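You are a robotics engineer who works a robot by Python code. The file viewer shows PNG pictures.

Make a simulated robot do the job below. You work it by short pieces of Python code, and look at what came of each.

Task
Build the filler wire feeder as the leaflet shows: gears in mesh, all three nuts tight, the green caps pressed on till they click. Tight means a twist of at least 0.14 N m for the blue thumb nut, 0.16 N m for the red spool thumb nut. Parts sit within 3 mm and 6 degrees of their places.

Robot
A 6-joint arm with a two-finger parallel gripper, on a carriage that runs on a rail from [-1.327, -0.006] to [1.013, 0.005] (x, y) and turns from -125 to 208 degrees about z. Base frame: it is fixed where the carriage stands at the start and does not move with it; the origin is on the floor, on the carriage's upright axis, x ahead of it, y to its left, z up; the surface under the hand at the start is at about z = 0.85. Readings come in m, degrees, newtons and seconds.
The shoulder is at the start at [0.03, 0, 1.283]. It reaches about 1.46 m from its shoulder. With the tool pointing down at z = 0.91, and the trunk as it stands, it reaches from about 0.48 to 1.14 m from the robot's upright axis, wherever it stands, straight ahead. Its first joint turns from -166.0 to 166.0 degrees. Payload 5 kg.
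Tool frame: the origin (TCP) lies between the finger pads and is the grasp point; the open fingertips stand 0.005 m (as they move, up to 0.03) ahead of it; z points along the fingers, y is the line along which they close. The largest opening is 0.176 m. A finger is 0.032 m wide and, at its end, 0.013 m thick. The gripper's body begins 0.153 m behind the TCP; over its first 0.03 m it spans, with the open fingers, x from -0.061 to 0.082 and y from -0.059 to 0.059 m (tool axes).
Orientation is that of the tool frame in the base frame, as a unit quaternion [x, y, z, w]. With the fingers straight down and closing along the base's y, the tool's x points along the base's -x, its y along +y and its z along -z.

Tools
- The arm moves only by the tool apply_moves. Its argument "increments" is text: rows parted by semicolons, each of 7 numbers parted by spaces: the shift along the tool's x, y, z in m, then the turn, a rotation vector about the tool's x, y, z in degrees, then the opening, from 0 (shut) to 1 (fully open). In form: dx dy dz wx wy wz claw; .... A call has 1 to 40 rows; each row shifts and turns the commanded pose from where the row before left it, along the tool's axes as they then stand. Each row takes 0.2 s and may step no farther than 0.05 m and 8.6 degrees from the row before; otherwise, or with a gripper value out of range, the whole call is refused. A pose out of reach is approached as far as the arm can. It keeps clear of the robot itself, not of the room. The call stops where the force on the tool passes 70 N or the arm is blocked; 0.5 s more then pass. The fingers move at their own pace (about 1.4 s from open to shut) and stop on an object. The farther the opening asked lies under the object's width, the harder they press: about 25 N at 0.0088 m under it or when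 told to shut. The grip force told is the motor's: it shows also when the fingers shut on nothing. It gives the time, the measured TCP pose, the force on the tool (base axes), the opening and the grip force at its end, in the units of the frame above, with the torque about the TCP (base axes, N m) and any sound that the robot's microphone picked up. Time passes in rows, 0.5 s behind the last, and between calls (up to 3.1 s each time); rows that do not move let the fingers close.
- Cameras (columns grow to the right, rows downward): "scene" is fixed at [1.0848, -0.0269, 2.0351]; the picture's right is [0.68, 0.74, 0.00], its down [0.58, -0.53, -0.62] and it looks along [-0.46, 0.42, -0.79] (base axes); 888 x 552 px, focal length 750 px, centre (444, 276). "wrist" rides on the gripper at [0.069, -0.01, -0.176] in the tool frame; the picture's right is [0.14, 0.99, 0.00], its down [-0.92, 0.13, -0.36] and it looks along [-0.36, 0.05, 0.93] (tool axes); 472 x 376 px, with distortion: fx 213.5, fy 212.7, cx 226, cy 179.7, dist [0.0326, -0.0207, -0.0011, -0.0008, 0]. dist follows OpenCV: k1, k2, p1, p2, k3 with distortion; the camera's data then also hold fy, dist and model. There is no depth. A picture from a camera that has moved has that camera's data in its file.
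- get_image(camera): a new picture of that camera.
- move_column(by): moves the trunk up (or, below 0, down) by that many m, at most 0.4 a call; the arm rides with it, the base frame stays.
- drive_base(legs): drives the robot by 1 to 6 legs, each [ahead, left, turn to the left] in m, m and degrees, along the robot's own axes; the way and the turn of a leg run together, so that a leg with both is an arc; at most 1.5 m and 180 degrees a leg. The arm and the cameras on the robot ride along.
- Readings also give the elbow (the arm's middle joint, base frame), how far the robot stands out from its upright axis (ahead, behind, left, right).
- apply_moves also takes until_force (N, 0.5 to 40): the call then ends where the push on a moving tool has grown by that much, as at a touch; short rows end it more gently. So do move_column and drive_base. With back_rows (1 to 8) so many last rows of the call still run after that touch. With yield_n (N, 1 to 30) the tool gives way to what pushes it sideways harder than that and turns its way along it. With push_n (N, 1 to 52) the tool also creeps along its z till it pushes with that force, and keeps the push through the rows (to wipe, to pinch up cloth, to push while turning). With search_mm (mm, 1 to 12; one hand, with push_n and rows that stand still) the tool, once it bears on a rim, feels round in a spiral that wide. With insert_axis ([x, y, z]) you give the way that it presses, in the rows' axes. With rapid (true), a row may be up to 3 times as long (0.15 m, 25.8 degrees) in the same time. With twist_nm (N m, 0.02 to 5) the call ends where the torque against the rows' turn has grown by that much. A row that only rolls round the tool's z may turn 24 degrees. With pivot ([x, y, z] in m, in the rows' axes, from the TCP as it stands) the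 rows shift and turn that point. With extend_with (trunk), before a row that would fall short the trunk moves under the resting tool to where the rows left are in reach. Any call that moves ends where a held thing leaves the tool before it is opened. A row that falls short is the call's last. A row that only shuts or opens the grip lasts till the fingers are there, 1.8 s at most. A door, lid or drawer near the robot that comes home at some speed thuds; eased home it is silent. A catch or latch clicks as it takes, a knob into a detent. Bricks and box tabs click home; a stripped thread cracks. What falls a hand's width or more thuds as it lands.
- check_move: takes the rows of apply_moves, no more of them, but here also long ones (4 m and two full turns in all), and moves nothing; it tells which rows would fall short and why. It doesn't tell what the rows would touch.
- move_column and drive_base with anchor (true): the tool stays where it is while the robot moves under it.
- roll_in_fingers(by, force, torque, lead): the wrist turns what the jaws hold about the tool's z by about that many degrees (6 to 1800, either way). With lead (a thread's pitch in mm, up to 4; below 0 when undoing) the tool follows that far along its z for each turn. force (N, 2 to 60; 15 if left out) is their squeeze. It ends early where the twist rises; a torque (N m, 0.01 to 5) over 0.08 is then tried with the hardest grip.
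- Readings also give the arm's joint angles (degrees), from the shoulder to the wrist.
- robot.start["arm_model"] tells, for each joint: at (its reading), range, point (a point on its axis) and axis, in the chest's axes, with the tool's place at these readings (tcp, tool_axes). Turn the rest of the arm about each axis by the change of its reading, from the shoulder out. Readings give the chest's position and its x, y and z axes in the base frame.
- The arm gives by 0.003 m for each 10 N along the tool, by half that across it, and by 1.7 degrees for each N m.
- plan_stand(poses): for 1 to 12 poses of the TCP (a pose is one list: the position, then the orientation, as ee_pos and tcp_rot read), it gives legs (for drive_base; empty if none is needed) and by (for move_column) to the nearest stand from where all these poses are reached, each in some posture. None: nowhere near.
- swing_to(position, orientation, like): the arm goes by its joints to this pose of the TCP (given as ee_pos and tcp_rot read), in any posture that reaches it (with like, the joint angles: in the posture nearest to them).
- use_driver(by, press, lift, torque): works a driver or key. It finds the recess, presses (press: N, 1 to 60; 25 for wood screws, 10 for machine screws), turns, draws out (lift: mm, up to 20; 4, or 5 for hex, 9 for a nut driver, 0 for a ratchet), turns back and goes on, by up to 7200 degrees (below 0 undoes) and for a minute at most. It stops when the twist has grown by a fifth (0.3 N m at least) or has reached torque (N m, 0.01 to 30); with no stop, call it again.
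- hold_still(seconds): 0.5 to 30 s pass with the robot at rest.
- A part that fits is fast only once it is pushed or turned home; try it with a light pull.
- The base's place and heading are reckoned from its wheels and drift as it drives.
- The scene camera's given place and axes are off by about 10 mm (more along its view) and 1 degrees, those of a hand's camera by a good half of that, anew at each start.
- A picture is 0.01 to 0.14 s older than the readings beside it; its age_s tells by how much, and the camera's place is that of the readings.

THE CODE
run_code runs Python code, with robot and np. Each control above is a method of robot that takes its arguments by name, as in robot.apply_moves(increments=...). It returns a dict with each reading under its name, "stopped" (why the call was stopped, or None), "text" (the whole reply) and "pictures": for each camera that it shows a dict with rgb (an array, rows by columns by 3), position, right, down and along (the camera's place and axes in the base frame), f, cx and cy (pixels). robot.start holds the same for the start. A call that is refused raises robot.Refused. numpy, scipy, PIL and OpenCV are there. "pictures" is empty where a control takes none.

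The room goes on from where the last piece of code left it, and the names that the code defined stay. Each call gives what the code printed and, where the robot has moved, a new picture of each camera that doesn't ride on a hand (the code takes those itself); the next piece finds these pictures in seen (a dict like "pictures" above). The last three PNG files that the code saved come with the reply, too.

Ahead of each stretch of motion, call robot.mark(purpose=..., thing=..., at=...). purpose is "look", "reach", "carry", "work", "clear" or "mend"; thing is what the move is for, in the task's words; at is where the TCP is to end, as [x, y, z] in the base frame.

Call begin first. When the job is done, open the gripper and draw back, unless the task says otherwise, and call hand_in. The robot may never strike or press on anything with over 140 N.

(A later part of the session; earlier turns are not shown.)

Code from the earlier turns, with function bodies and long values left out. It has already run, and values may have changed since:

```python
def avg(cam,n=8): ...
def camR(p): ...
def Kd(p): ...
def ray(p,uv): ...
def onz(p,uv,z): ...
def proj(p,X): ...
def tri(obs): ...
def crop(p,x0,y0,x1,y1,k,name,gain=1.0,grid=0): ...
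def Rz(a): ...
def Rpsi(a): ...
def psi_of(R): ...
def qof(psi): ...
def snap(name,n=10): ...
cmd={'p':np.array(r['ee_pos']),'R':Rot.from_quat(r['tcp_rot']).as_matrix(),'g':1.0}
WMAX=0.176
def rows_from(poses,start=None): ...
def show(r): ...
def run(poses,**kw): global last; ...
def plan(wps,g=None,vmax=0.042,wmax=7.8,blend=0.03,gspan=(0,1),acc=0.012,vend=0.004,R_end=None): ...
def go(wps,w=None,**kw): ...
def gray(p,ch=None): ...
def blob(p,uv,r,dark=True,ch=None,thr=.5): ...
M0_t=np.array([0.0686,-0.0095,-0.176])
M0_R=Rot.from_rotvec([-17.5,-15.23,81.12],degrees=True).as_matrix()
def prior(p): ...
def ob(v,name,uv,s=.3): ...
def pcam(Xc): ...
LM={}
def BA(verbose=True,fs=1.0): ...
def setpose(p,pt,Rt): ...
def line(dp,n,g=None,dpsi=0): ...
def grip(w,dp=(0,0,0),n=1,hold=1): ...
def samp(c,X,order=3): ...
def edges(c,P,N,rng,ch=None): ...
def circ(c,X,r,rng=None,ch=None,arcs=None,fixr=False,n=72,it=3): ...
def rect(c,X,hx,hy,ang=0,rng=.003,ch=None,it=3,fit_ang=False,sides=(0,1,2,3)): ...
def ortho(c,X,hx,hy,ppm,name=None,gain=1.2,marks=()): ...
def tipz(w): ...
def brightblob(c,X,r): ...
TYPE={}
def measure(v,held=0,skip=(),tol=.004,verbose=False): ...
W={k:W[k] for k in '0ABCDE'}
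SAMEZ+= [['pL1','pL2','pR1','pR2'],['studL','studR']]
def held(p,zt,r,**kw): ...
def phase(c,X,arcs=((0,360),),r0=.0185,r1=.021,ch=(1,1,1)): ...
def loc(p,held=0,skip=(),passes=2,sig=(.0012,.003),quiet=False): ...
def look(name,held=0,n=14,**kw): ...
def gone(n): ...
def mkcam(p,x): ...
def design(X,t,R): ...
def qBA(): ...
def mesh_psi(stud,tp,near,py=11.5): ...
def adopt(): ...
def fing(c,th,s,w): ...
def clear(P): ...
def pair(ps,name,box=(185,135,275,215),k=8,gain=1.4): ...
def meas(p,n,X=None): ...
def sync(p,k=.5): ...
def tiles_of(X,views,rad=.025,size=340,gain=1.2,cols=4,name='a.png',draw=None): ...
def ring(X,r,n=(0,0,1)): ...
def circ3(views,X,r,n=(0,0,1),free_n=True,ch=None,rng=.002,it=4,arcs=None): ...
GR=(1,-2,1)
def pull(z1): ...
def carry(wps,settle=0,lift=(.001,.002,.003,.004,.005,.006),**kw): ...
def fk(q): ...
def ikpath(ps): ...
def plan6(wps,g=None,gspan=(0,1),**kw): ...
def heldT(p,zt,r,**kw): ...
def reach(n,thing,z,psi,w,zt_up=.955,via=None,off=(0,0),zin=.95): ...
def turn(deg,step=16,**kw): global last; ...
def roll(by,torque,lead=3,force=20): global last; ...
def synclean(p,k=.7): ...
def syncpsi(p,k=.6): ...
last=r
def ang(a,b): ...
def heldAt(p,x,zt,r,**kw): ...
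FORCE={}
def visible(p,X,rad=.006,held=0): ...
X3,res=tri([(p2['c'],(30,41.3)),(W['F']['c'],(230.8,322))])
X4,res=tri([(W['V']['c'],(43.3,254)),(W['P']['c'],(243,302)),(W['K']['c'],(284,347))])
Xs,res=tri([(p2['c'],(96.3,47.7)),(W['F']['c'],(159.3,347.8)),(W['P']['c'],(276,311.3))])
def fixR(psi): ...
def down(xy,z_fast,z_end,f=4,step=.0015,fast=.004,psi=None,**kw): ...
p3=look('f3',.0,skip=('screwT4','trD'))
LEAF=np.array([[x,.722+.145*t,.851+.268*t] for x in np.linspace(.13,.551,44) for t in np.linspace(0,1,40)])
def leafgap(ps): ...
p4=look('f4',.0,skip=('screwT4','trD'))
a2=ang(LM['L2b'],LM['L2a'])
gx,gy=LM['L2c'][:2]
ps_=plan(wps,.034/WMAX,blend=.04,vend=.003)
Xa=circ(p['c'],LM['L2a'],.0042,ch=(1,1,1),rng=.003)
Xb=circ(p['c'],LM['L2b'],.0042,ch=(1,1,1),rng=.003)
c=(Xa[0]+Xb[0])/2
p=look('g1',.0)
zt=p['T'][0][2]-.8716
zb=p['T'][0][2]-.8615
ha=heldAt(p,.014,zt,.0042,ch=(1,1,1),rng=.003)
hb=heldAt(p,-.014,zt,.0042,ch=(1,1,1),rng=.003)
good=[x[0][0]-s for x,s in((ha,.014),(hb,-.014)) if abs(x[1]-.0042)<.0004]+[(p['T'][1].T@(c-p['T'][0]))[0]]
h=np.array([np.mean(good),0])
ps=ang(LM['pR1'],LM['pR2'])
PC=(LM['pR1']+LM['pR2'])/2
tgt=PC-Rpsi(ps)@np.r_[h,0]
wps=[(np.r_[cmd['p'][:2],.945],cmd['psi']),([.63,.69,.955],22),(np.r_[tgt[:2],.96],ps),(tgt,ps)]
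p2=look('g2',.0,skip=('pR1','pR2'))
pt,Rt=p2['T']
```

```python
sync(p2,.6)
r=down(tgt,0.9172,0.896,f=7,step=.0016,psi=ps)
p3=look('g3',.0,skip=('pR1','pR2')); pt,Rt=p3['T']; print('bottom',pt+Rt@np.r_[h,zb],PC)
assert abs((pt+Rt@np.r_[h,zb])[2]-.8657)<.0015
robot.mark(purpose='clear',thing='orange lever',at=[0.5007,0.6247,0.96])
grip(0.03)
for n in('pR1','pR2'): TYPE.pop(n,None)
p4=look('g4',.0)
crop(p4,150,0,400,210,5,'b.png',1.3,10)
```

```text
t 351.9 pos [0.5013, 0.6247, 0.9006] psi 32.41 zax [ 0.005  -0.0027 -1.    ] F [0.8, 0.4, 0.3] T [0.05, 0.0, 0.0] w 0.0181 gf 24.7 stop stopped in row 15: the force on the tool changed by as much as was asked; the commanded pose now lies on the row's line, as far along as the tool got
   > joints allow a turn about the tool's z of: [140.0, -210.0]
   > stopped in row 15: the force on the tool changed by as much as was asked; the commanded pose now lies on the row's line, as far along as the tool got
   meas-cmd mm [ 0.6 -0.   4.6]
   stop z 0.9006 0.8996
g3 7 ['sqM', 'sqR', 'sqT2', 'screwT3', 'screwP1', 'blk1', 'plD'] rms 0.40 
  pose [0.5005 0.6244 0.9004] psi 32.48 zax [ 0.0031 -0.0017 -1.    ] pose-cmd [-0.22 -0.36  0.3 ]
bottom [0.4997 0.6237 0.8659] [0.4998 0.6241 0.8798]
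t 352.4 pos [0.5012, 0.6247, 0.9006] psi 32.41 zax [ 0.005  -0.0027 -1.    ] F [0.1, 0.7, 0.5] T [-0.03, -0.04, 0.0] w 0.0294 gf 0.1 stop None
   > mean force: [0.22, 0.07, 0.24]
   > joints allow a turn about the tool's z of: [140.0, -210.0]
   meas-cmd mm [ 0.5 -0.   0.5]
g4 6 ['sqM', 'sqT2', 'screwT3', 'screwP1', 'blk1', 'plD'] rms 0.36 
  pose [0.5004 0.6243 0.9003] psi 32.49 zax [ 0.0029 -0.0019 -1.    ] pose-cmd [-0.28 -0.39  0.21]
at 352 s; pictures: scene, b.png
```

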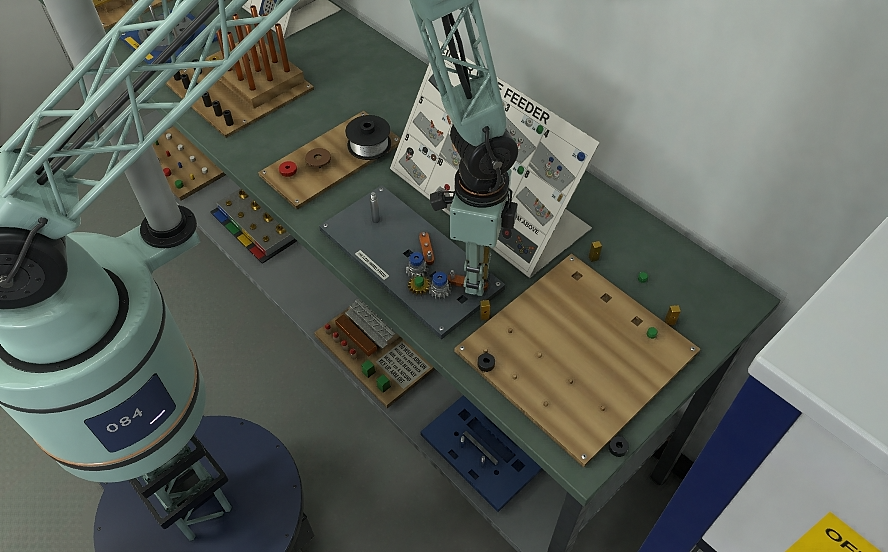

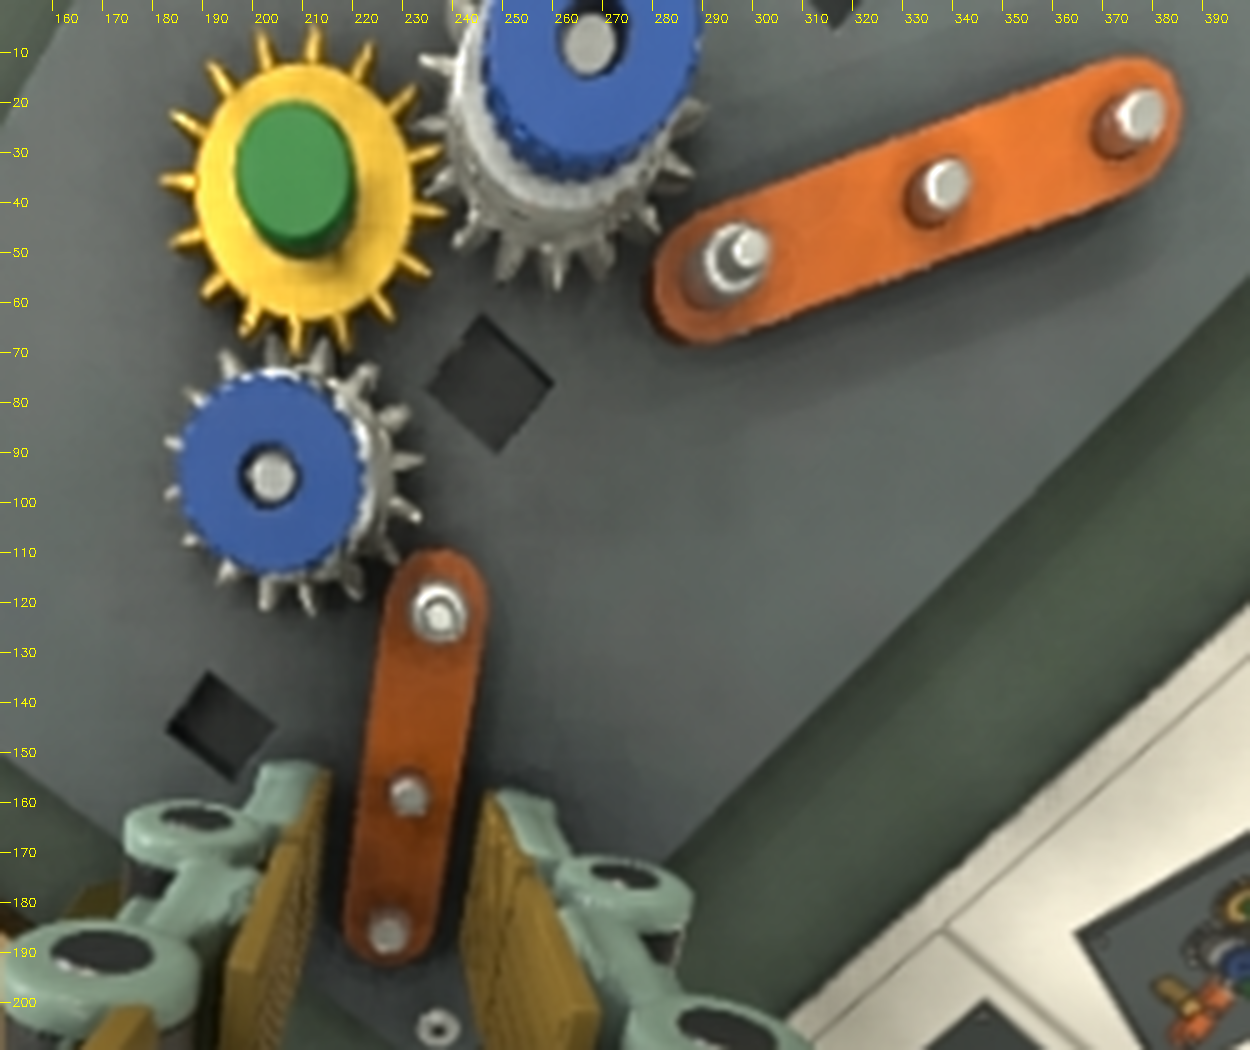

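```python
PL=onz(p4['c'],(298.3,48.3),.8966); PR_=onz(p4['c'],(237.5,122.5),.8966); print(PL,PR_)
for nm,X in(('L',PL),('R',PR_)):
    print(nm,[circ(W[v]['c'],X,.0028,rng=.0015,ch=(-1,-1,-1),fixr=True,arcs=None if nm=='R' else [(60,240)])[0] for v in('g4','g3')])
def lev(a,b): u=LM[a]-LM[b]; return LM[a]+u/np.linalg.norm(u)*.0341
print('by design',lev('pL1','pL2'),lev('pR1','pR2'))
print('left in f4',onz(W['f4']['c'],blob(W['f4'],(221.8,226.3),2.5,dark=False),.8966))
print('machine foot',onz(W['e0']['c'],[(156,61),(288,67)],0.0))
sync(p4,.4); syncpsi(p4,.4)
reach('blk1','black roll',0.8615+.0311+.0052,125,0.043,zt_up=.96,zin=.955)
p=look('h0',.0); X,r_,q=circ(p['c'],LM['blk1'],.0055,ch=(1,1,1)); X2=circ(p['c'],LM['blk1'],.0156,ch=(1,1,1),arcs=[(25,225)],fixr=True)[0]; print(X,r_,X2,p['T'][1].T@(X2-p['T'][0]))
crop(p,130,90,330,250,6,'b.png',1.5,10)
```

```text
[0.3938 0.5971 0.8966] [0.4587 0.5978 0.8966]
L [array([0.3943, 0.5978, 0.8966]), array([0.3943, 0.598 , 0.8966])]
R [array([0.4577, 0.5981, 0.8966]), array([0.4578, 0.5986, 0.8966])]
by design [0.3935 0.5981 0.88  ] [0.4592 0.5984 0.8795]
left in f4 [0.3929 0.5976 0.8966]
machine foot [[1.0502 0.971  0.    ]
 [1.053  0.3915 0.    ]]
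t 356.3 pos [0.6353, 0.5146, 0.8986] psi 124.97 zax [-0.0054 -0.0017 -1.    ] F [0.4, -0.2, -0.5] T [-0.01, 0.03, 0.01] w 0.0426 gf 0.2 stop None
   > joints allow a turn about the tool's z of: [240.0, -100.0]
   meas-cmd mm [-0.6 -0.7  0.8]
h0 2 ['screwP2', 'blk1'] rms 0.28 
  pose [0.637  0.515  0.8979] psi 125.05 zax [-0.0023 -0.0008 -1.    ] pose-cmd [ 1.07 -0.34  0.09]
[0.6358 0.5153 0.8753] 0.005547017935293927 [0.6363 0.5156 0.8753] [-0.0009  0.0001  0.0226]
at 356 s; pictures: scene, b.png
```

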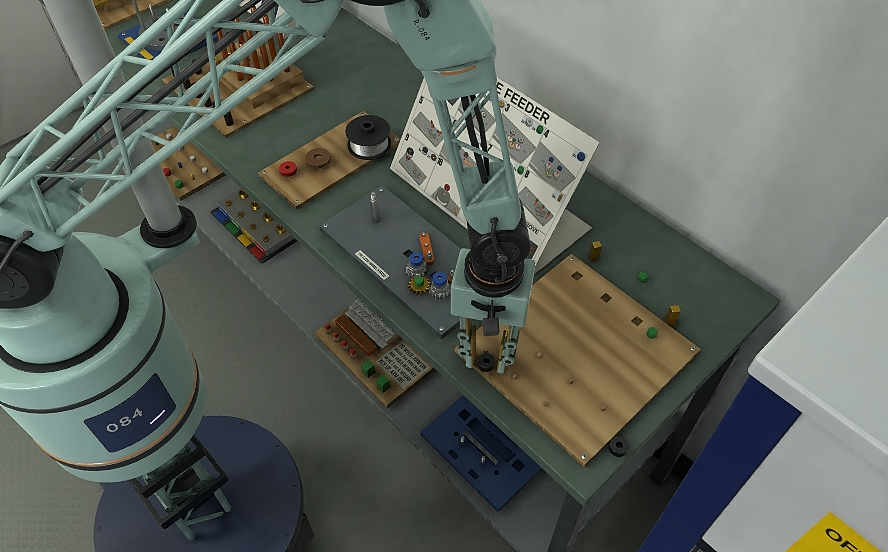

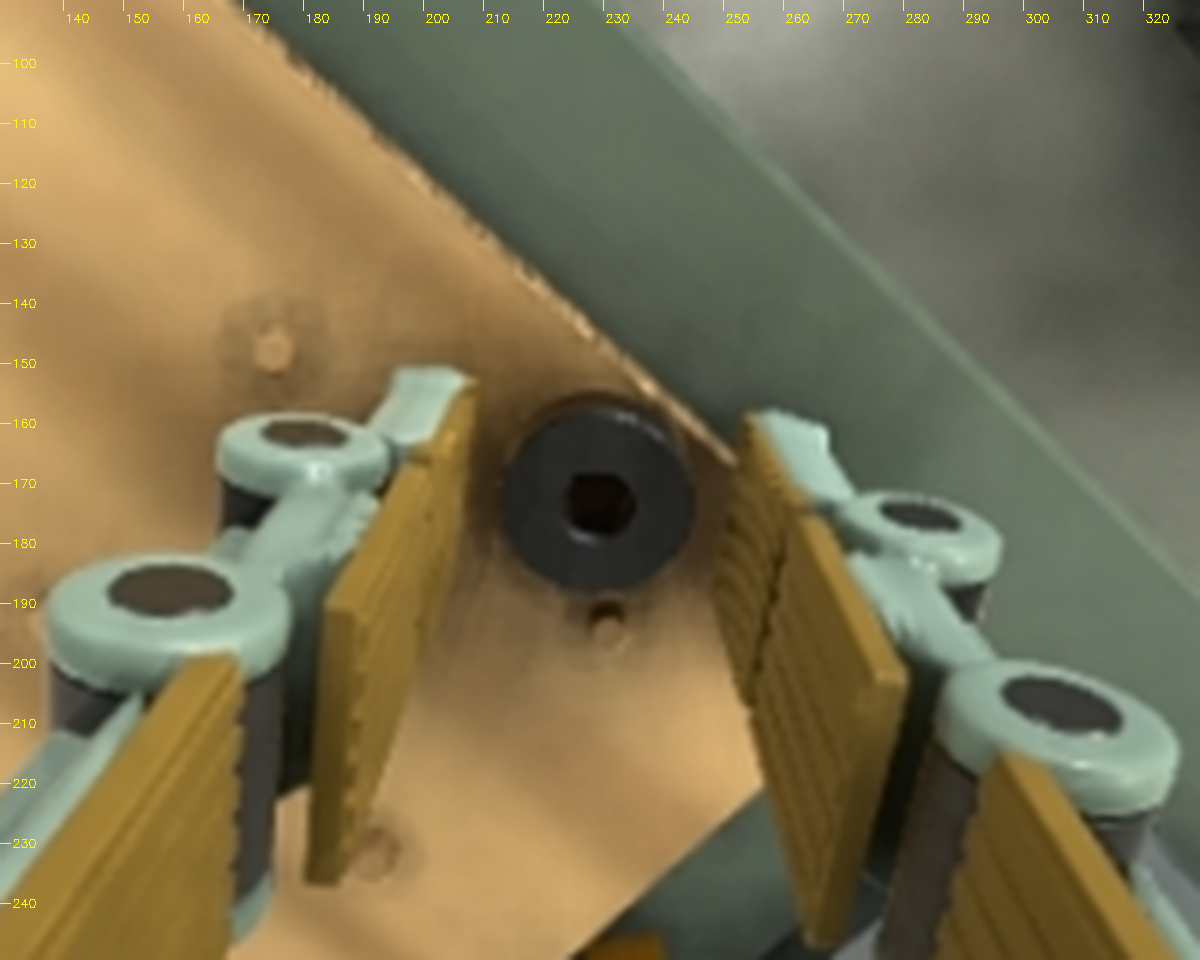

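```python
LM['levL']=np.array([.3936,.5977,.8966]); LM['levR']=np.array([.4587,.5980,.8966])
sync(p,.5); gone('blk1')
grip(0.02,dp=np.r_[X[:2],.8978]-cmd['p'],hold=2)
p=look('h1',.017); zt=p['T'][0][2]-.8753; zb=p['T'][0][2]-.8615
hb=heldT(p,zt,.0055,ch=(1,1,1)); ho=heldT(p,zt,.0156,ch=(1,1,1),arcs=[(-60,60)],fixr=True); print(zt,hb,ho)
assert last['width']>.028
h=np.array([(hb[0][0]+ho[0][0])/2,0]); ps=96
tgt=LM['levL']-Rpsi(ps)@np.r_[h,0]; tgt[2]=0.8966+zb+.004
robot.mark(purpose='carry',thing='black roll',at=[tgt[0],tgt[1],0.8757+zb])
carry([(np.r_[cmd['p'][:2],.957],122),(np.r_[tgt[:2],.966],ps),(tgt,ps)],blend=.016)
p2=look('h2',.017); print(heldT(p2,zt,.0156,ch=(1,1,1),arcs=[(-60,60)],fixr=True))
pt,Rt=p2['T']; err=LM['levL']-(pt+Rt@np.r_[h[:2],zb]); print('err',err*1000)
crop(p2,0,0,472,376,3,'b.png',1.2,20)
```

```text
t 357.4 pos [0.6349, 0.515, 0.8989] psi 124.97 zax [-0.0027 -0.0008 -1.    ] F [-0.2, 0.2, 0.2] T [-0.01, -0.03, 0.0] w 0.031 gf 24.5 stop None
   > mean force: [0.33, -0.29, -0.13]
   > joints allow a turn about the tool's z of: [240.0, -100.0]
   meas-cmd mm [-0.9 -0.3  1.1]
h1 1 ['screwP2'] rms 0.06 
  pose [0.6364 0.515  0.8985] psi 124.96 zax [-0.0015  0.0002 -1.    ] pose-cmd [ 0.57 -0.26  0.72]
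0.02322065528081596 (array([0.0005, 0.0002, 0.0232]), np.float64(0.0056253373481140526), 0.14366204546201986) (array([0.0001, 0.0002, 0.0232]), 0.0156, 0.08994020983556095)
t 362.1 pos [0.3941, 0.597, 0.9368] psi 96.00 zax [ 0.003  -0.0027 -1.    ] F [0.9, -0.1, -0.7] T [-0.04, 0.02, -0.03] w 0.031 gf 24.5 stop None
   > joints allow a turn about the tool's z of: [190.0, -150.0]
   meas-cmd mm [ 0.5 -1.  -0.8]
h2 10 ['sqR', 'sqT1', 'screwT3', 'screwP1', 'screwP2', 'plC', 'labA', 'labB', 'screwP3', 'screwP4'] rms 0.76 
  pose [0.395  0.5971 0.9368] psi 96.07 zax [ 0.0002 -0.0024 -1.    ] pose-cmd [ 1.38 -0.9  -0.8 ]
(array([0.0001, 0.0002, 0.0232]), 0.0156, 0.07445599484626048)
err [-1.3906  0.9892 -3.1987]
at 362 s; pictures: scene, b.png
```

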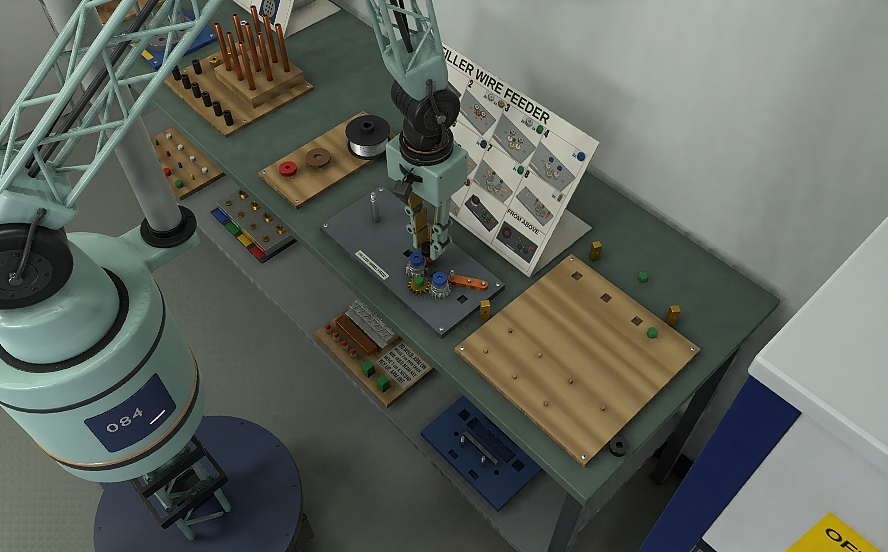

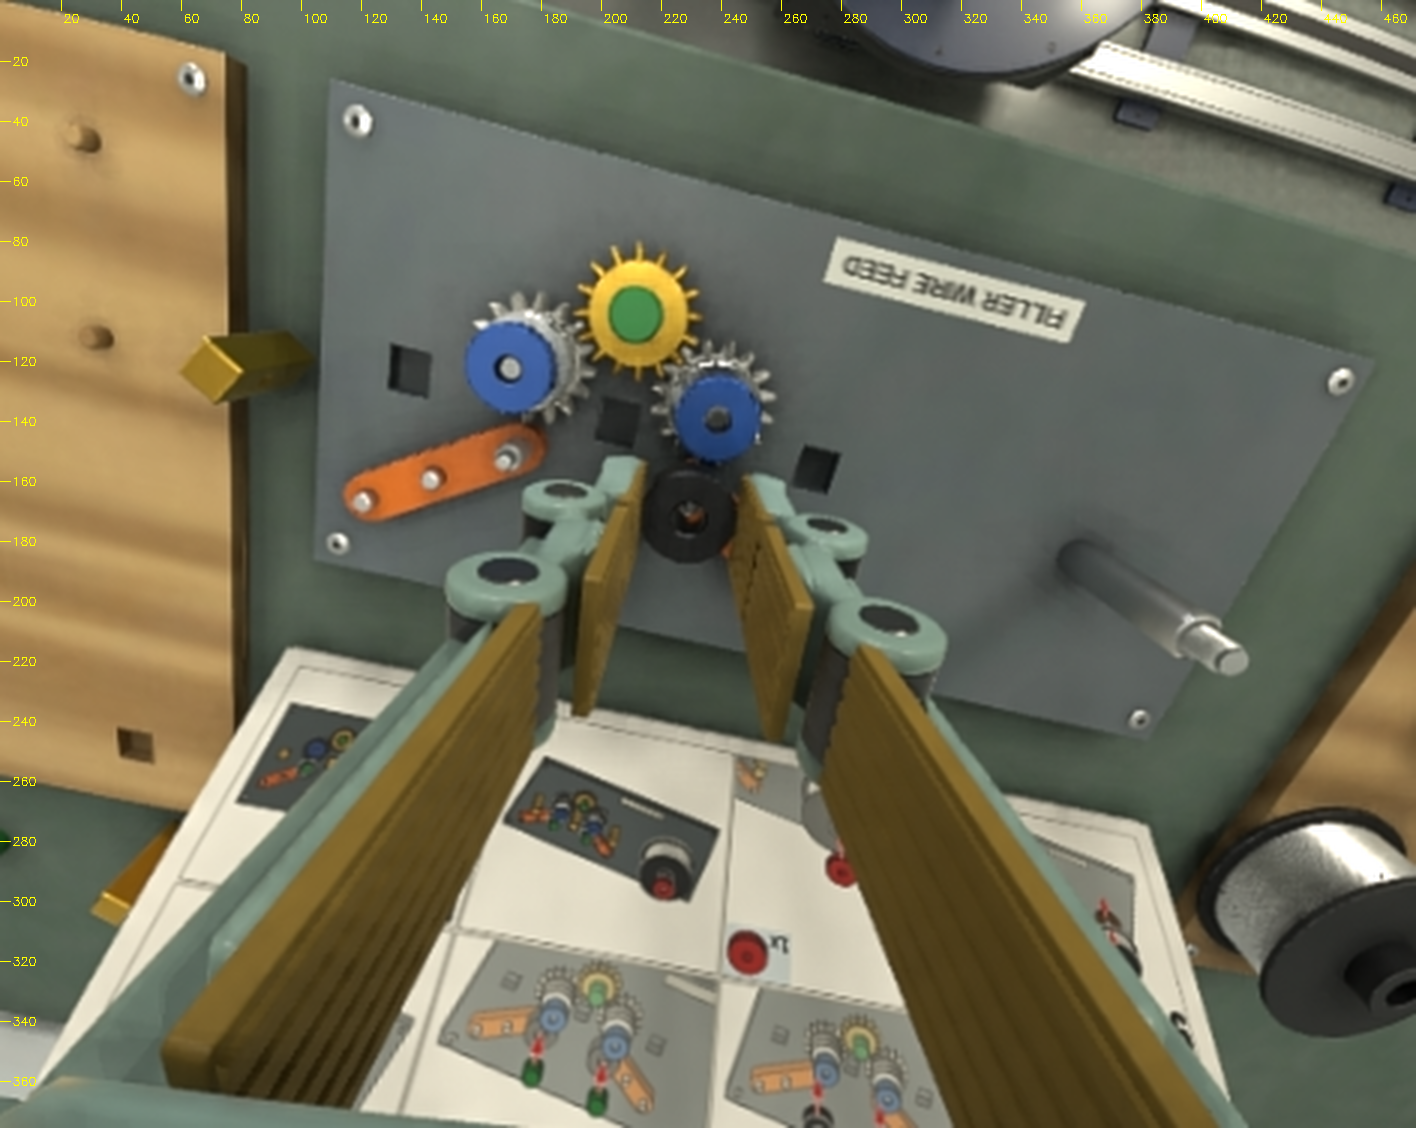

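```python
sync(p2,.65)
r=down(tgt,0.9352,0.909,f=7,step=.002,psi=ps)
p3=look('h3',.017); pt,Rt=p3['T']; print('bottom',pt+Rt@np.r_[h,zb],LM['levL'])
pair([p2,p3],'a.png',gain=1.8)
```

```text
t 365.8 pos [0.3907, 0.5994, 0.9117] psi 96.00 zax [ 0.003  -0.0027 -1.    ] F [0.4, 0.0, 0.3] T [-0.03, 0.01, 0.01] w 0.031 gf 24.4 stop stopped in row 15: the force on the tool changed by as much as was asked; the commanded pose now lies on the row's line, as far along as the tool got
   > joints allow a turn about the tool's z of: [190.0, -150.0]
   > stopped in row 15: the force on the tool changed by as much as was asked; the commanded pose now lies on the row's line, as far along as the tool got
   meas-cmd mm [-2.9  1.4  2.7]
   stop z 0.9117 0.9128
h3 8 ['sqR', 'sqT1', 'screwP1', 'screwP2', 'plC', 'labA', 'labB', 'screwP4'] rms 0.48 
  pose [0.3925 0.5986 0.9125] psi 96.11 zax [-0.0002 -0.0029 -1.    ] pose-cmd [-1.05  0.62  0.32]
bottom [0.3925 0.5982 0.8755] [0.3936 0.5977 0.8966]
at 366 s; pictures: scene, a.png
```

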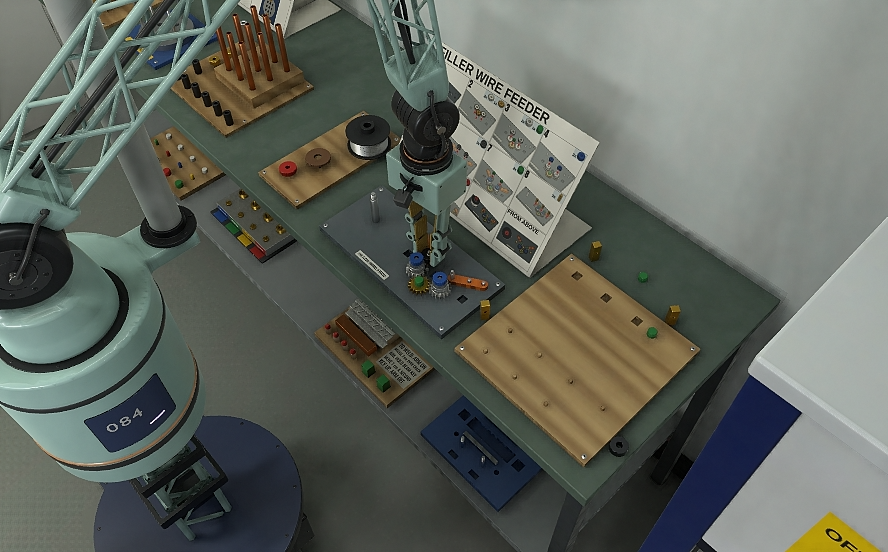

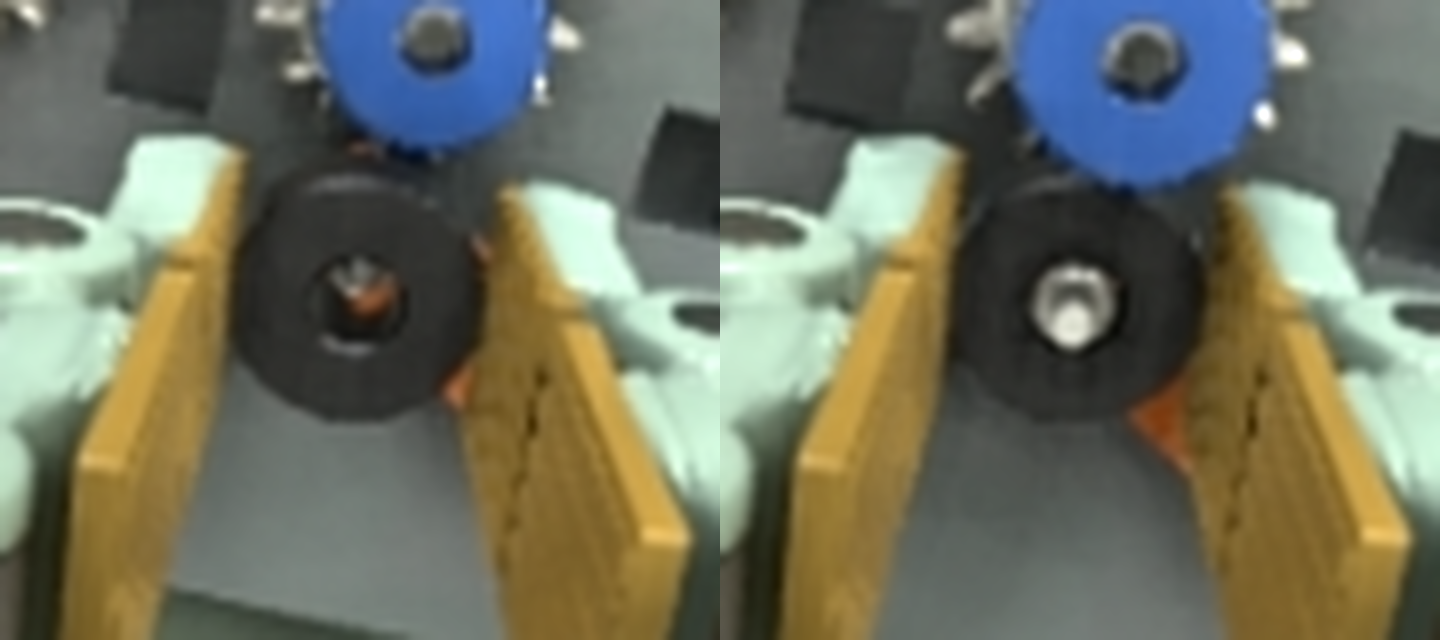

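```python
robot.mark(purpose='clear',thing='black roll',at=[0.393,0.598,0.965])
grip(0.04)
p4=look('h4',.0); sync(p4,.4); syncpsi(p4,.3)
print('pin',onz(p4['c'],blob(p4,(228.7,175.7),2.8,dark=False),.8966))
print(LM['blk2'])
reach('blk2','black roll',0.897,0,0.044,zt_up=.967,off=(.001,0))
FORCE['i0']=[]; p=look('i0',.0); X,r_,q=circ(p['c'],LM['blk2'],.0055,ch=(1,1,1),rng=.003); X2=circ(p['c'],X,.0156,ch=(1,1,1),arcs=[(-100,100)],fixr=True)[0]; print(X,r_,X2,p['T'][1].T@(X2-p['T'][0]))
crop(p,0,0,472,376,3,'b.png',1.2,20)
```

```text
t 366.6 pos [0.3907, 0.5994, 0.9117] psi 96.00 zax [ 0.003  -0.0027 -1.    ] F [1.1, -0.5, -0.4] T [0.01, 0.04, 0.02] w 0.0397 gf 0.1 stop None
   > mean force: [-0.13, 0.17, -0.32]
   > joints allow a turn about the tool's z of: [190.0, -150.0]
   meas-cmd mm [-2.9  1.4 -0.5]
h4 7 ['sqR', 'screwP1', 'screwP2', 'plC', 'labA', 'labB', 'screwP4'] rms 0.33 
  pose [0.3925 0.5986 0.9126] psi 96.07 zax [ 0.0001 -0.002  -1.    ] pose-cmd [-1.04  0.58  0.37]
pin [0.3927 0.5985 0.8966]
[0.8986 0.5674 0.8628]
t 370.8 pos [0.8989, 0.5661, 0.8987] psi -0.11 zax [-0.    -0.002 -1.   ] F [-0.7, -0.3, -0.5] T [0.05, 0.0, 0.02] w 0.0443 gf 0.1 stop None
   > joints allow a turn about the tool's z of: [130.0, -210.0]
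   meas-cmd mm [-0.7 -1.3  1.7]
i0 2 ['screwT1', 'blk2'] rms 0.71 
  pose [0.9001 0.5666 0.8992] psi -0.10 zax [ 0.0014 -0.0013 -1.    ] pose-cmd [ 0.52 -0.74  2.21]
[0.8983 0.5673 0.8628] 0.005691587667445599 [0.8994 0.5681 0.8628] [0.0008 0.0015 0.0364]
at 371 s; pictures: scene, b.png
```

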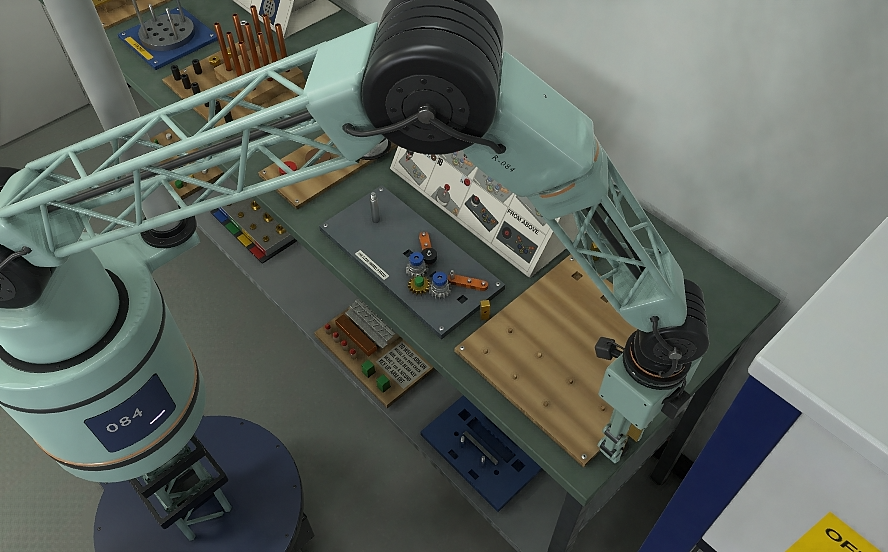

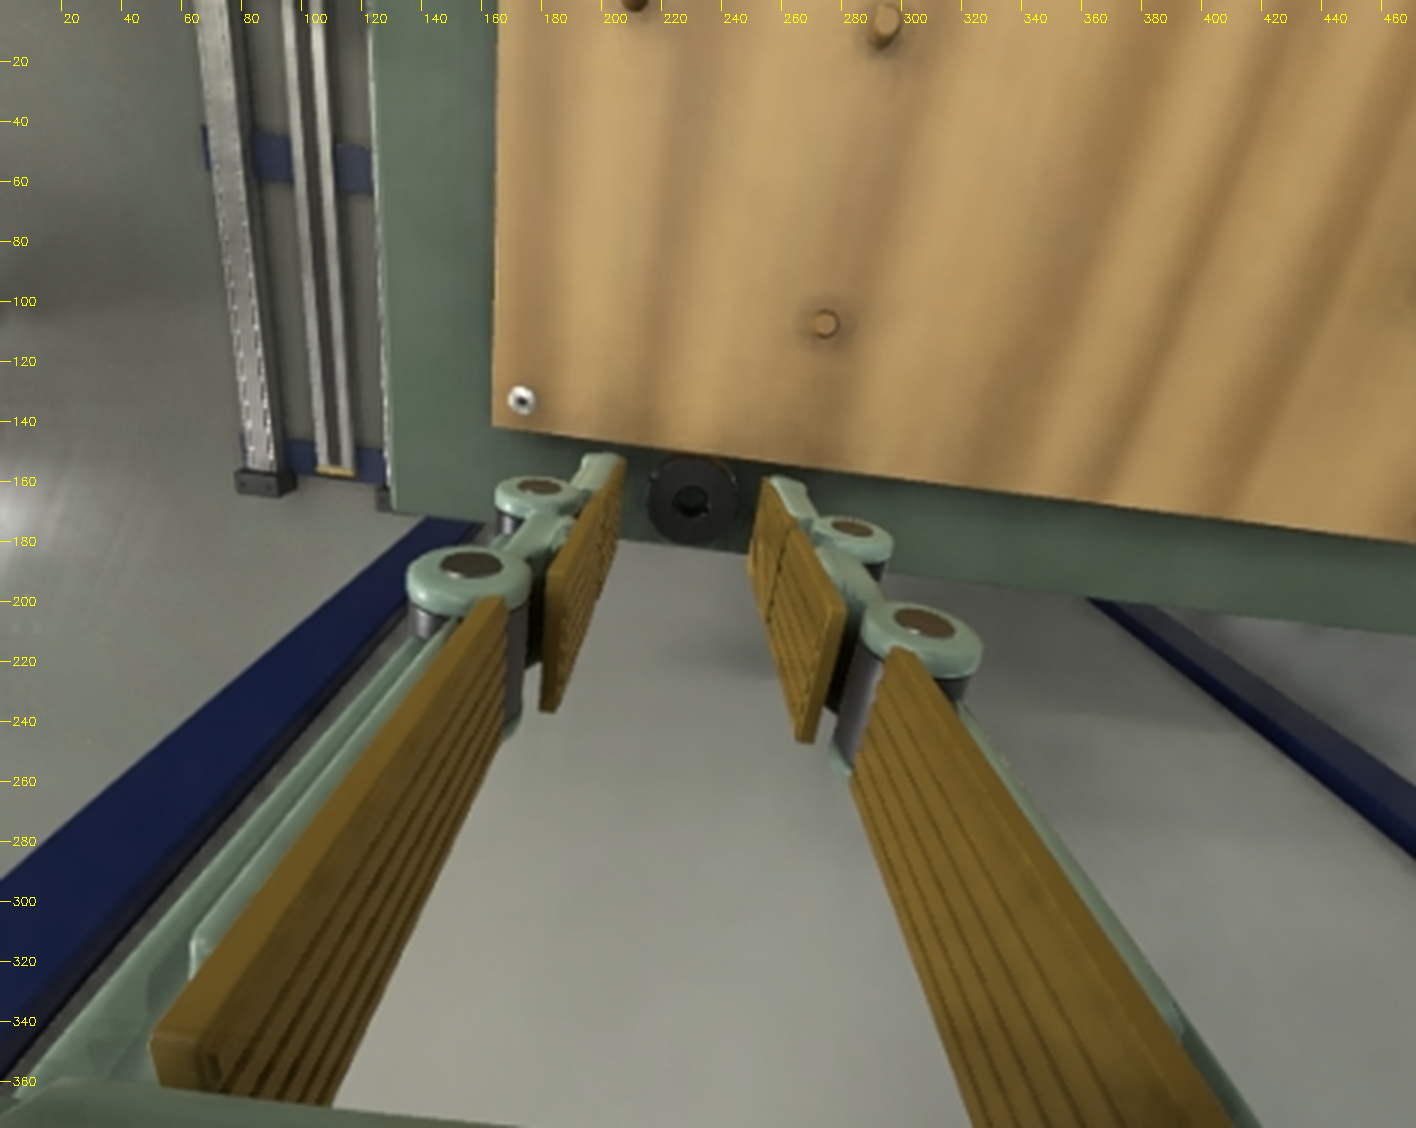

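```python
sync(p,.65)
q=np.array([.8995,.5675,.8862]); p0=cmd['p'].copy()
r=run([(np.r_[q[:2],p0[2]+(q[2]-p0[2])*f],cmd['R'],cmd['g']) for f in(.25,.55,.8,.94,1)],until_force=4); assert not r['stopped']
gone('blk2'); grip(0.02,hold=2)
FORCE['i1']=['trB']; p=look('i1',.017); zb=p['T'][0][2]-.8497; zt=zb-.0138
hb=heldT(p,zt,.0055,ch=(1,1,1)); ho=heldT(p,zt,.0156,ch=(1,1,1),arcs=[(-60,60)],fixr=True); print(zt,hb,ho)
assert last['width']>.028
h=np.array([(hb[0][0]+ho[0][0])/2,0]); ps=84
tgt=LM['levR']-Rpsi(ps)@np.r_[h,0]; tgt[2]=0.8966+zb+.004
robot.mark(purpose='carry',thing='black roll',at=[tgt[0],tgt[1],0.8757+zb])
carry([(np.r_[cmd['p'][:2]-[.02,0],.93],1),([.66,.59,.962],50),(np.r_[tgt[:2],.966],ps),(tgt,ps)],blend=.016)
p2=look('i2',.017); ho2=heldT(p2,zt,.0156,ch=(1,1,1),arcs=[(-60,60)],fixr=True); print(ho2)
pt,Rt=p2['T']; err=LM['levR']-(pt+Rt@np.r_[h[:2],zb]); print('err',err*1000)
pair([p,p2],'a.png',gain=1.8)
```

```text
t 372.1 pos [0.898, 0.567, 0.886] psi -0.11 zax [ 0.002 -0.002 -1.   ] F [0.3, 0.4, -0.1] T [0.0, 0.0, 0.01] w 0.0443 gf 0.0 stop None
   > joints allow a turn about the tool's z of: [130.0, -210.0]
   meas-cmd mm [-1.5 -0.5 -0.2]
t 373.0 pos [0.898, 0.567, 0.886] psi -0.11 zax [ 0.002 -0.002 -1.   ] F [0.3, -0.6, 0.3] T [-0.03, 0.01, -0.01] w 0.0315 gf 24.3 stop None
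   > mean force: [0.27, -0.36, -0.14]
   > joints allow a turn about the tool's z of: [130.0, -210.0]
   meas-cmd mm [-1.5 -0.5 -0.2]
i1 2 ['screwT1', 'trB'] rms 0.20 
  pose [0.8989 0.5676 0.8859] psi -0.03 zax [ 0.0012 -0.0012 -1.    ] pose-cmd [-0.63  0.07 -0.29]
0.022410347472519167 (array([ 0.0006, -0.0002,  0.0224]), np.float64(0.00591235606030304), 0.19460356234307824) (array([ 0.0001, -0.0007,  0.0224]), 0.0156, 0.13281657820244427)
t 378.9 pos [0.4572, 0.5977, 0.936] psi 83.51 zax [-0.0028  0.0002 -1.    ] F [-0.3, -0.1, -0.8] T [-0.02, 0.0, 0.0] w 0.0315 gf 25.0 stop None
   > joints allow a turn about the tool's z of: [180.0, -160.0]
   meas-cmd mm [-1.5 -0.6 -0.8]
i2 7 ['sqL', 'screwT3', 'screwP1', 'plD', 'labA', 'labB', 'screwP4'] rms 0.59 
  pose [0.458  0.5973 0.9356] psi 83.58 zax [-0.0032  0.0002 -1.    ] pose-cmd [-0.72 -1.01 -1.17]
(array([0.0005, 0.0001, 0.0224]), 0.0156, 0.12371818622515048)
err [ 0.838   0.9989 -2.827 ]
at 379 s; pictures: scene, a.png
```

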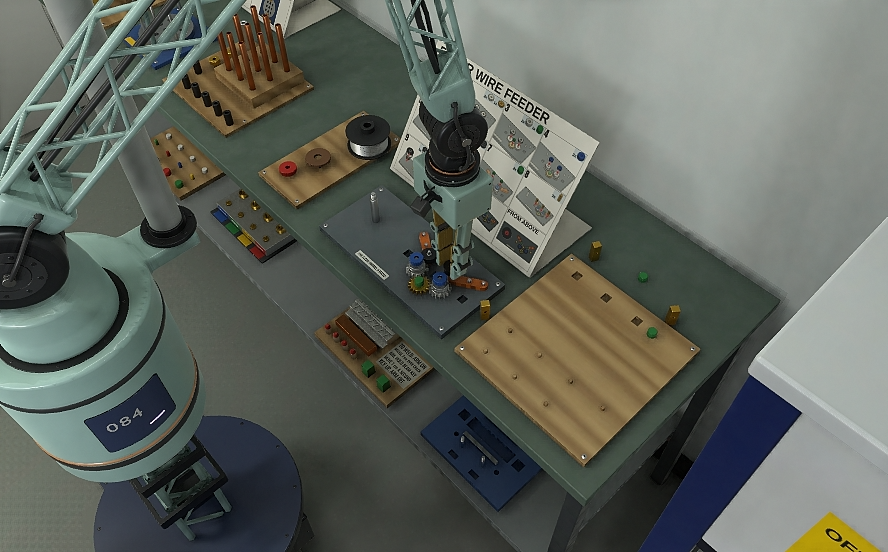

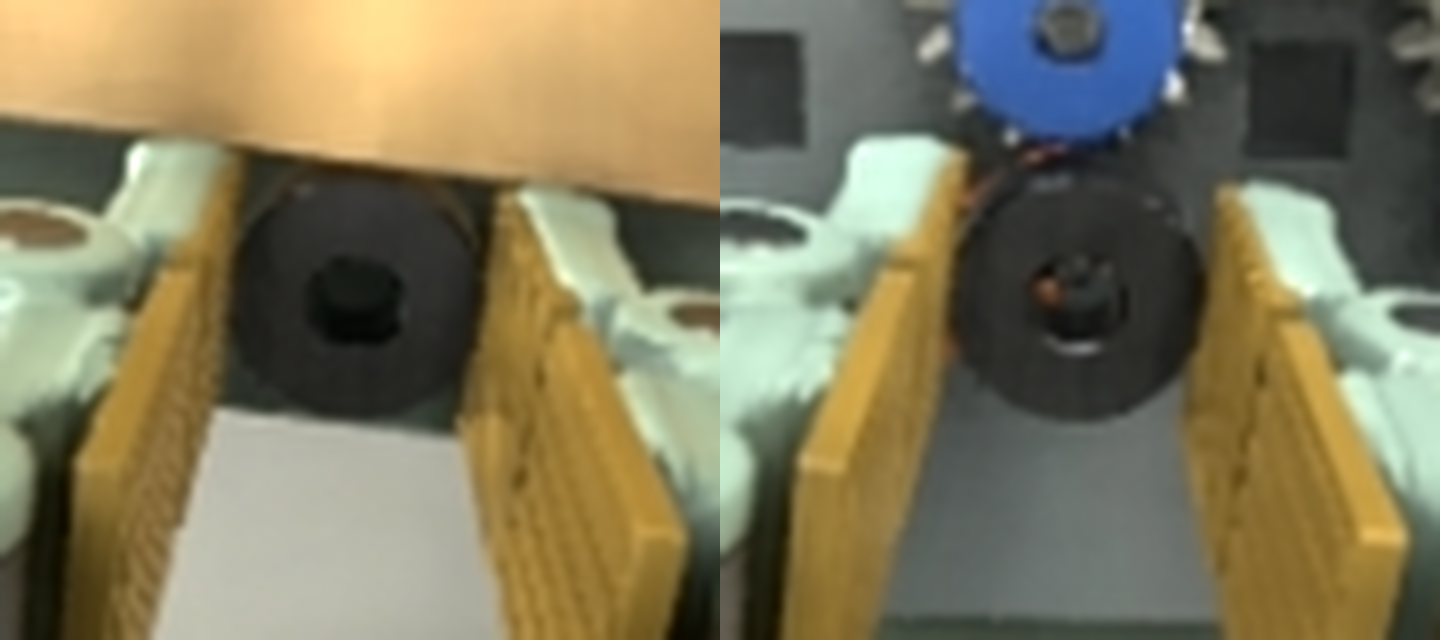

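```python
sync(p2,.55)
r=down(tgt+[0.0002,0.0002,0],0.934,0.908,f=7,step=.002,psi=ps)
p3=look('i3',.017); pt,Rt=p3['T']; print('bottom',pt+Rt@np.r_[h,zb],LM['levR'])
assert abs((pt+Rt@np.r_[h,zb])[2]-.8757)<.0015
robot.mark(purpose='clear',thing='black roll',at=[0.459,0.598,0.965])
grip(0.04)
p4=look('i4',.0); sync(p4,.4); syncpsi(p4,.4)
crop(p4,170,110,330,220,8,'b.png',1.5,10)
```

```text
t 382.2 pos [0.4583, 0.5995, 0.9123] psi 83.51 zax [-0.0028  0.0002 -1.    ] F [-1.1, 0.9, 1.0] T [-0.03, 0.02, 0.01] w 0.0315 gf 24.1 stop stopped in row 14: the force on the tool changed by as much as was asked; the commanded pose now lies on the row's line, as far along as the tool got
   > joints allow a turn about the tool's z of: [180.0, -160.0]
   > stopped in row 14: the force on the tool changed by as much as was asked; the commanded pose now lies on the row's line, as far along as the tool got
   meas-cmd mm [-0.6  1.   4.3]
   stop z 0.9123 0.9125
i3 6 ['sqL', 'screwT3', 'screwP1', 'plD', 'labA', 'labB'] rms 0.41 
  pose [0.4589 0.5984 0.9122] psi 83.62 zax [-0.0015 -0.0001 -1.    ] pose-cmd [ 0.   -0.15 -0.17]
bottom [0.4588 0.5981 0.876 ] [0.4587 0.598  0.8966]
t 382.7 pos [0.4583, 0.5995, 0.9123] psi 84.09 zax [ 0.  0. -1.] F [-0.4, -0.1, 0.2] T [-0.02, 0.0, -0.01] w 0.0405 gf 0.0 stop None
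   > mean force: [0.12, -0.17, -0.03]
   > joints allow a turn about the tool's z of: [180.0, -160.0]
   meas-cmd mm [-0.6  1.  -0.1]
i4 6 ['sqL', 'screwT3', 'screwP1', 'plD', 'labA', 'labB'] rms 0.47 
  pose [0.459  0.5984 0.9123] psi 84.14 zax [-0.0014 -0.0003 -1.    ] pose-cmd [ 0.02 -0.18 -0.09]
at 383 s; pictures: scene, b.png
```

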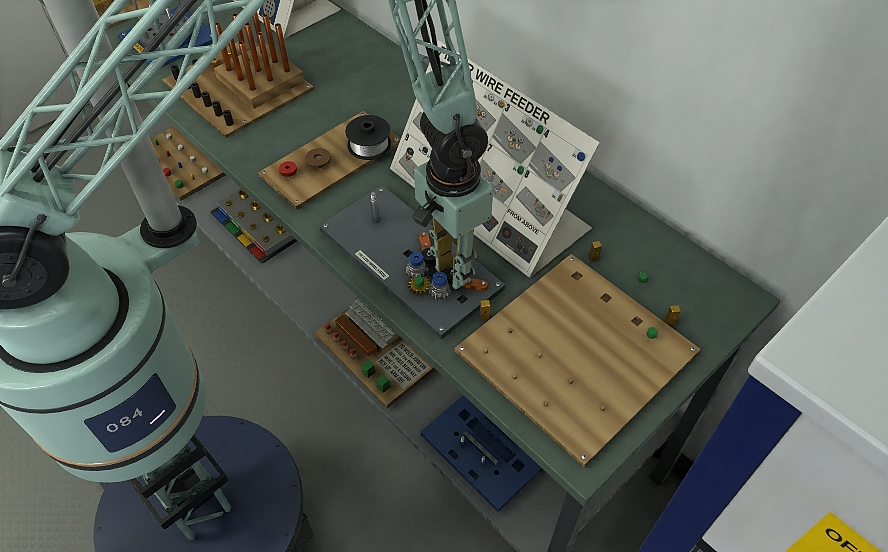

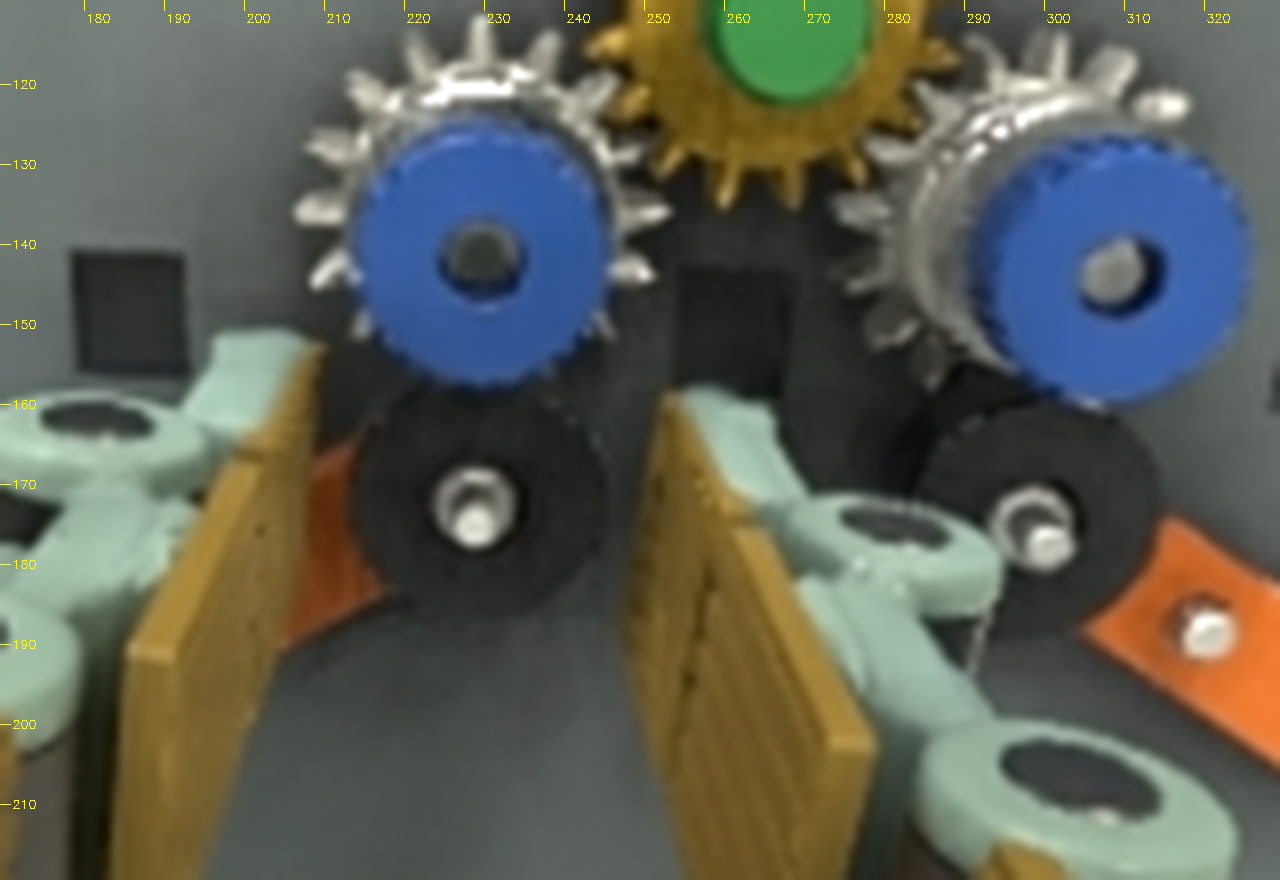

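```python
a=onz(p4['c'],(228.7,175.1),.8966); b=onz(p4['c'],(300.6,177.9),.8966); print(a,b)
print(tri([(p4['c'],(300.6,177.9)),(W['h4']['c'],blob(W['h4'],(228.7,175.7),2.8,dark=False))]))
LM['levR']=a; LM['levL']=(b+np.array([.3927,.5985,.8966]))/2
X2,r_,nn,q=circ3(['B','C','S','e0'],LM['capB'],.0084,free_n=False,ch=GR,arcs='far'); print('capB',X2,r_,q); LM['capB']=X2
X2,r_,nn,q=circ3(['I','K','S','e0','g0','f0'],LM['capC'],.0084,free_n=False,ch=GR,arcs='far'); print('capC',X2,r_,q); LM['capC']=X2
gx,gy=LM['capB'][:2]
print(leafgap(plan([(np.r_[cmd['p'][:2],.965],84),([gx,gy,.95],90),([gx,gy,.8965],90)])))
reach('capB','green cap',0.8615+.0317+.0035,90,0.032,zt_up=.965)
p=look('j0',.0); X,r_,q=circ(p['c'],LM['capB'],.0084,ch=GR,rng=.004); print(X,r_,q,p['T'][1].T@(X-p['T'][0]))
sync(p,.6)
grip(0.008,dp=np.r_[X[:2],.8967]-cmd['p'],hold=2)
p=look('j1',.01); zb=p['T'][0][2]-.8615; zt=zb-.0125; hh=heldT(p,zt,.0084,ch=GR); ho=heldT(p,zt,.0087,ch=GR,arcs=[(-60,60)],fixr=True); print(zt,hh,ho)
assert last['width']>.012
h=np.array([(hh[0][0]+ho[0][0])/2,0]); ps=90
tgt=LM['levL']-Rpsi(ps)@np.r_[h,0]; tgt[2]=0.8966+zb+.0035
wps=[(np.r_[cmd['p'][:2],.945],90),([.62,.68,.96],90),(np.r_[tgt[:2],.965],ps),(tgt,ps)]
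print(leafgap(plan(wps))); assert leafgap(plan(wps))>.02
robot.mark(purpose='carry',thing='green cap',at=[tgt[0],tgt[1],0.8903+zb])
carry(wps,blend=.016)
p2=look('j2',.01)
pt,Rt=p2['T']; err=LM['levL']-(pt+Rt@np.r_[h[:2],zb]); print('err',err*1000)
pair([p,p2],'a.png',gain=1.8)
```

```text
[0.4591 0.5982 0.8966] [0.3924 0.5986 0.8966]
(array([0.3928, 0.5982, 0.8975]), [array([ 0. , -0.1]), array([-0. ,  0.1])])
capB [0.7993 0.784  0.8739] 0.008406399862287752 0.08738458695580939
capC [0.7036 0.8838 0.8621] 0.008381101767990328 0.08185901939068638
0.05439904617842056
t 386.3 pos [0.7987, 0.7845, 0.8984] psi 89.68 zax [ 0.0014 -0.0014 -1.    ] F [0.2, 0.5, -0.5] T [0.01, 0.01, 0.0] w 0.0333 gf 0.0 stop None
   > joints allow a turn about the tool's z of: [200.0, -130.0]
   meas-cmd mm [-0.6  0.5  1.7]
j0 4 ['sqT1', 'sqT2', 'screwT4', 'trD'] rms 0.27 
  pose [0.8006 0.7845 0.8975] psi 89.83 zax [ 0.0018 -0.0009 -1.    ] pose-cmd [1.36 0.48 0.76]
[0.7994 0.7833 0.8739] 0.00864355821177475 0.12317061742742057 [0.0012 0.0013 0.0236]
t 387.3 pos [0.7976, 0.7838, 0.8979] psi 89.68 zax [ 0.0014 -0.0014 -1.    ] F [-0.6, -0.4, 0.2] T [0.01, 0.0, -0.03] w 0.0176 gf 20.7 stop None
   > mean force: [0.18, 0.17, 0.47]
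   > joints allow a turn about the tool's z of: [200.0, -130.0]
   meas-cmd mm [-1.8  0.5  1.2]
j1 4 ['sqT1', 'sqT2', 'screwT4', 'trD'] rms 0.33 
  pose [0.7986 0.7836 0.8971] psi 89.78 zax [ 0.0025 -0.0009 -1.    ] pose-cmd [-0.75  0.32  0.39]
0.02309281245234569 (array([-0.0002, -0.0002,  0.0231]), np.float64(0.00832493550939728), 0.08938115764737187) (array([ 0.0002, -0.0003,  0.0231]), 0.0087, 0.07043913369769067)
0.06485934822117448
t 393.1 pos [0.3894, 0.6005, 0.934] psi 89.84 zax [-0.     -0.0028 -1.    ] F [0.5, -0.2, 0.3] T [-0.03, 0.0, -0.03] w 0.0176 gf 20.2 stop None
   > joints allow a turn about the tool's z of: [180.0, -160.0]
   meas-cmd mm [-3.2  2.  -1.7]
j2 12 ['sqL', 'sqM', 'sqR', 'screwT3', 'screwP1', 'screwP2', 'plC', 'plD', 'labA', 'labB', 'screwP3', 'screwP4'] rms 0.68 
  pose [0.3907 0.6002 0.9348] psi 89.86 zax [-0.0001 -0.0012 -1.    ] pose-cmd [-1.89  1.7  -0.88]
err [ 1.8911 -1.6549 -2.6206]
at 393 s; pictures: scene, a.png
```

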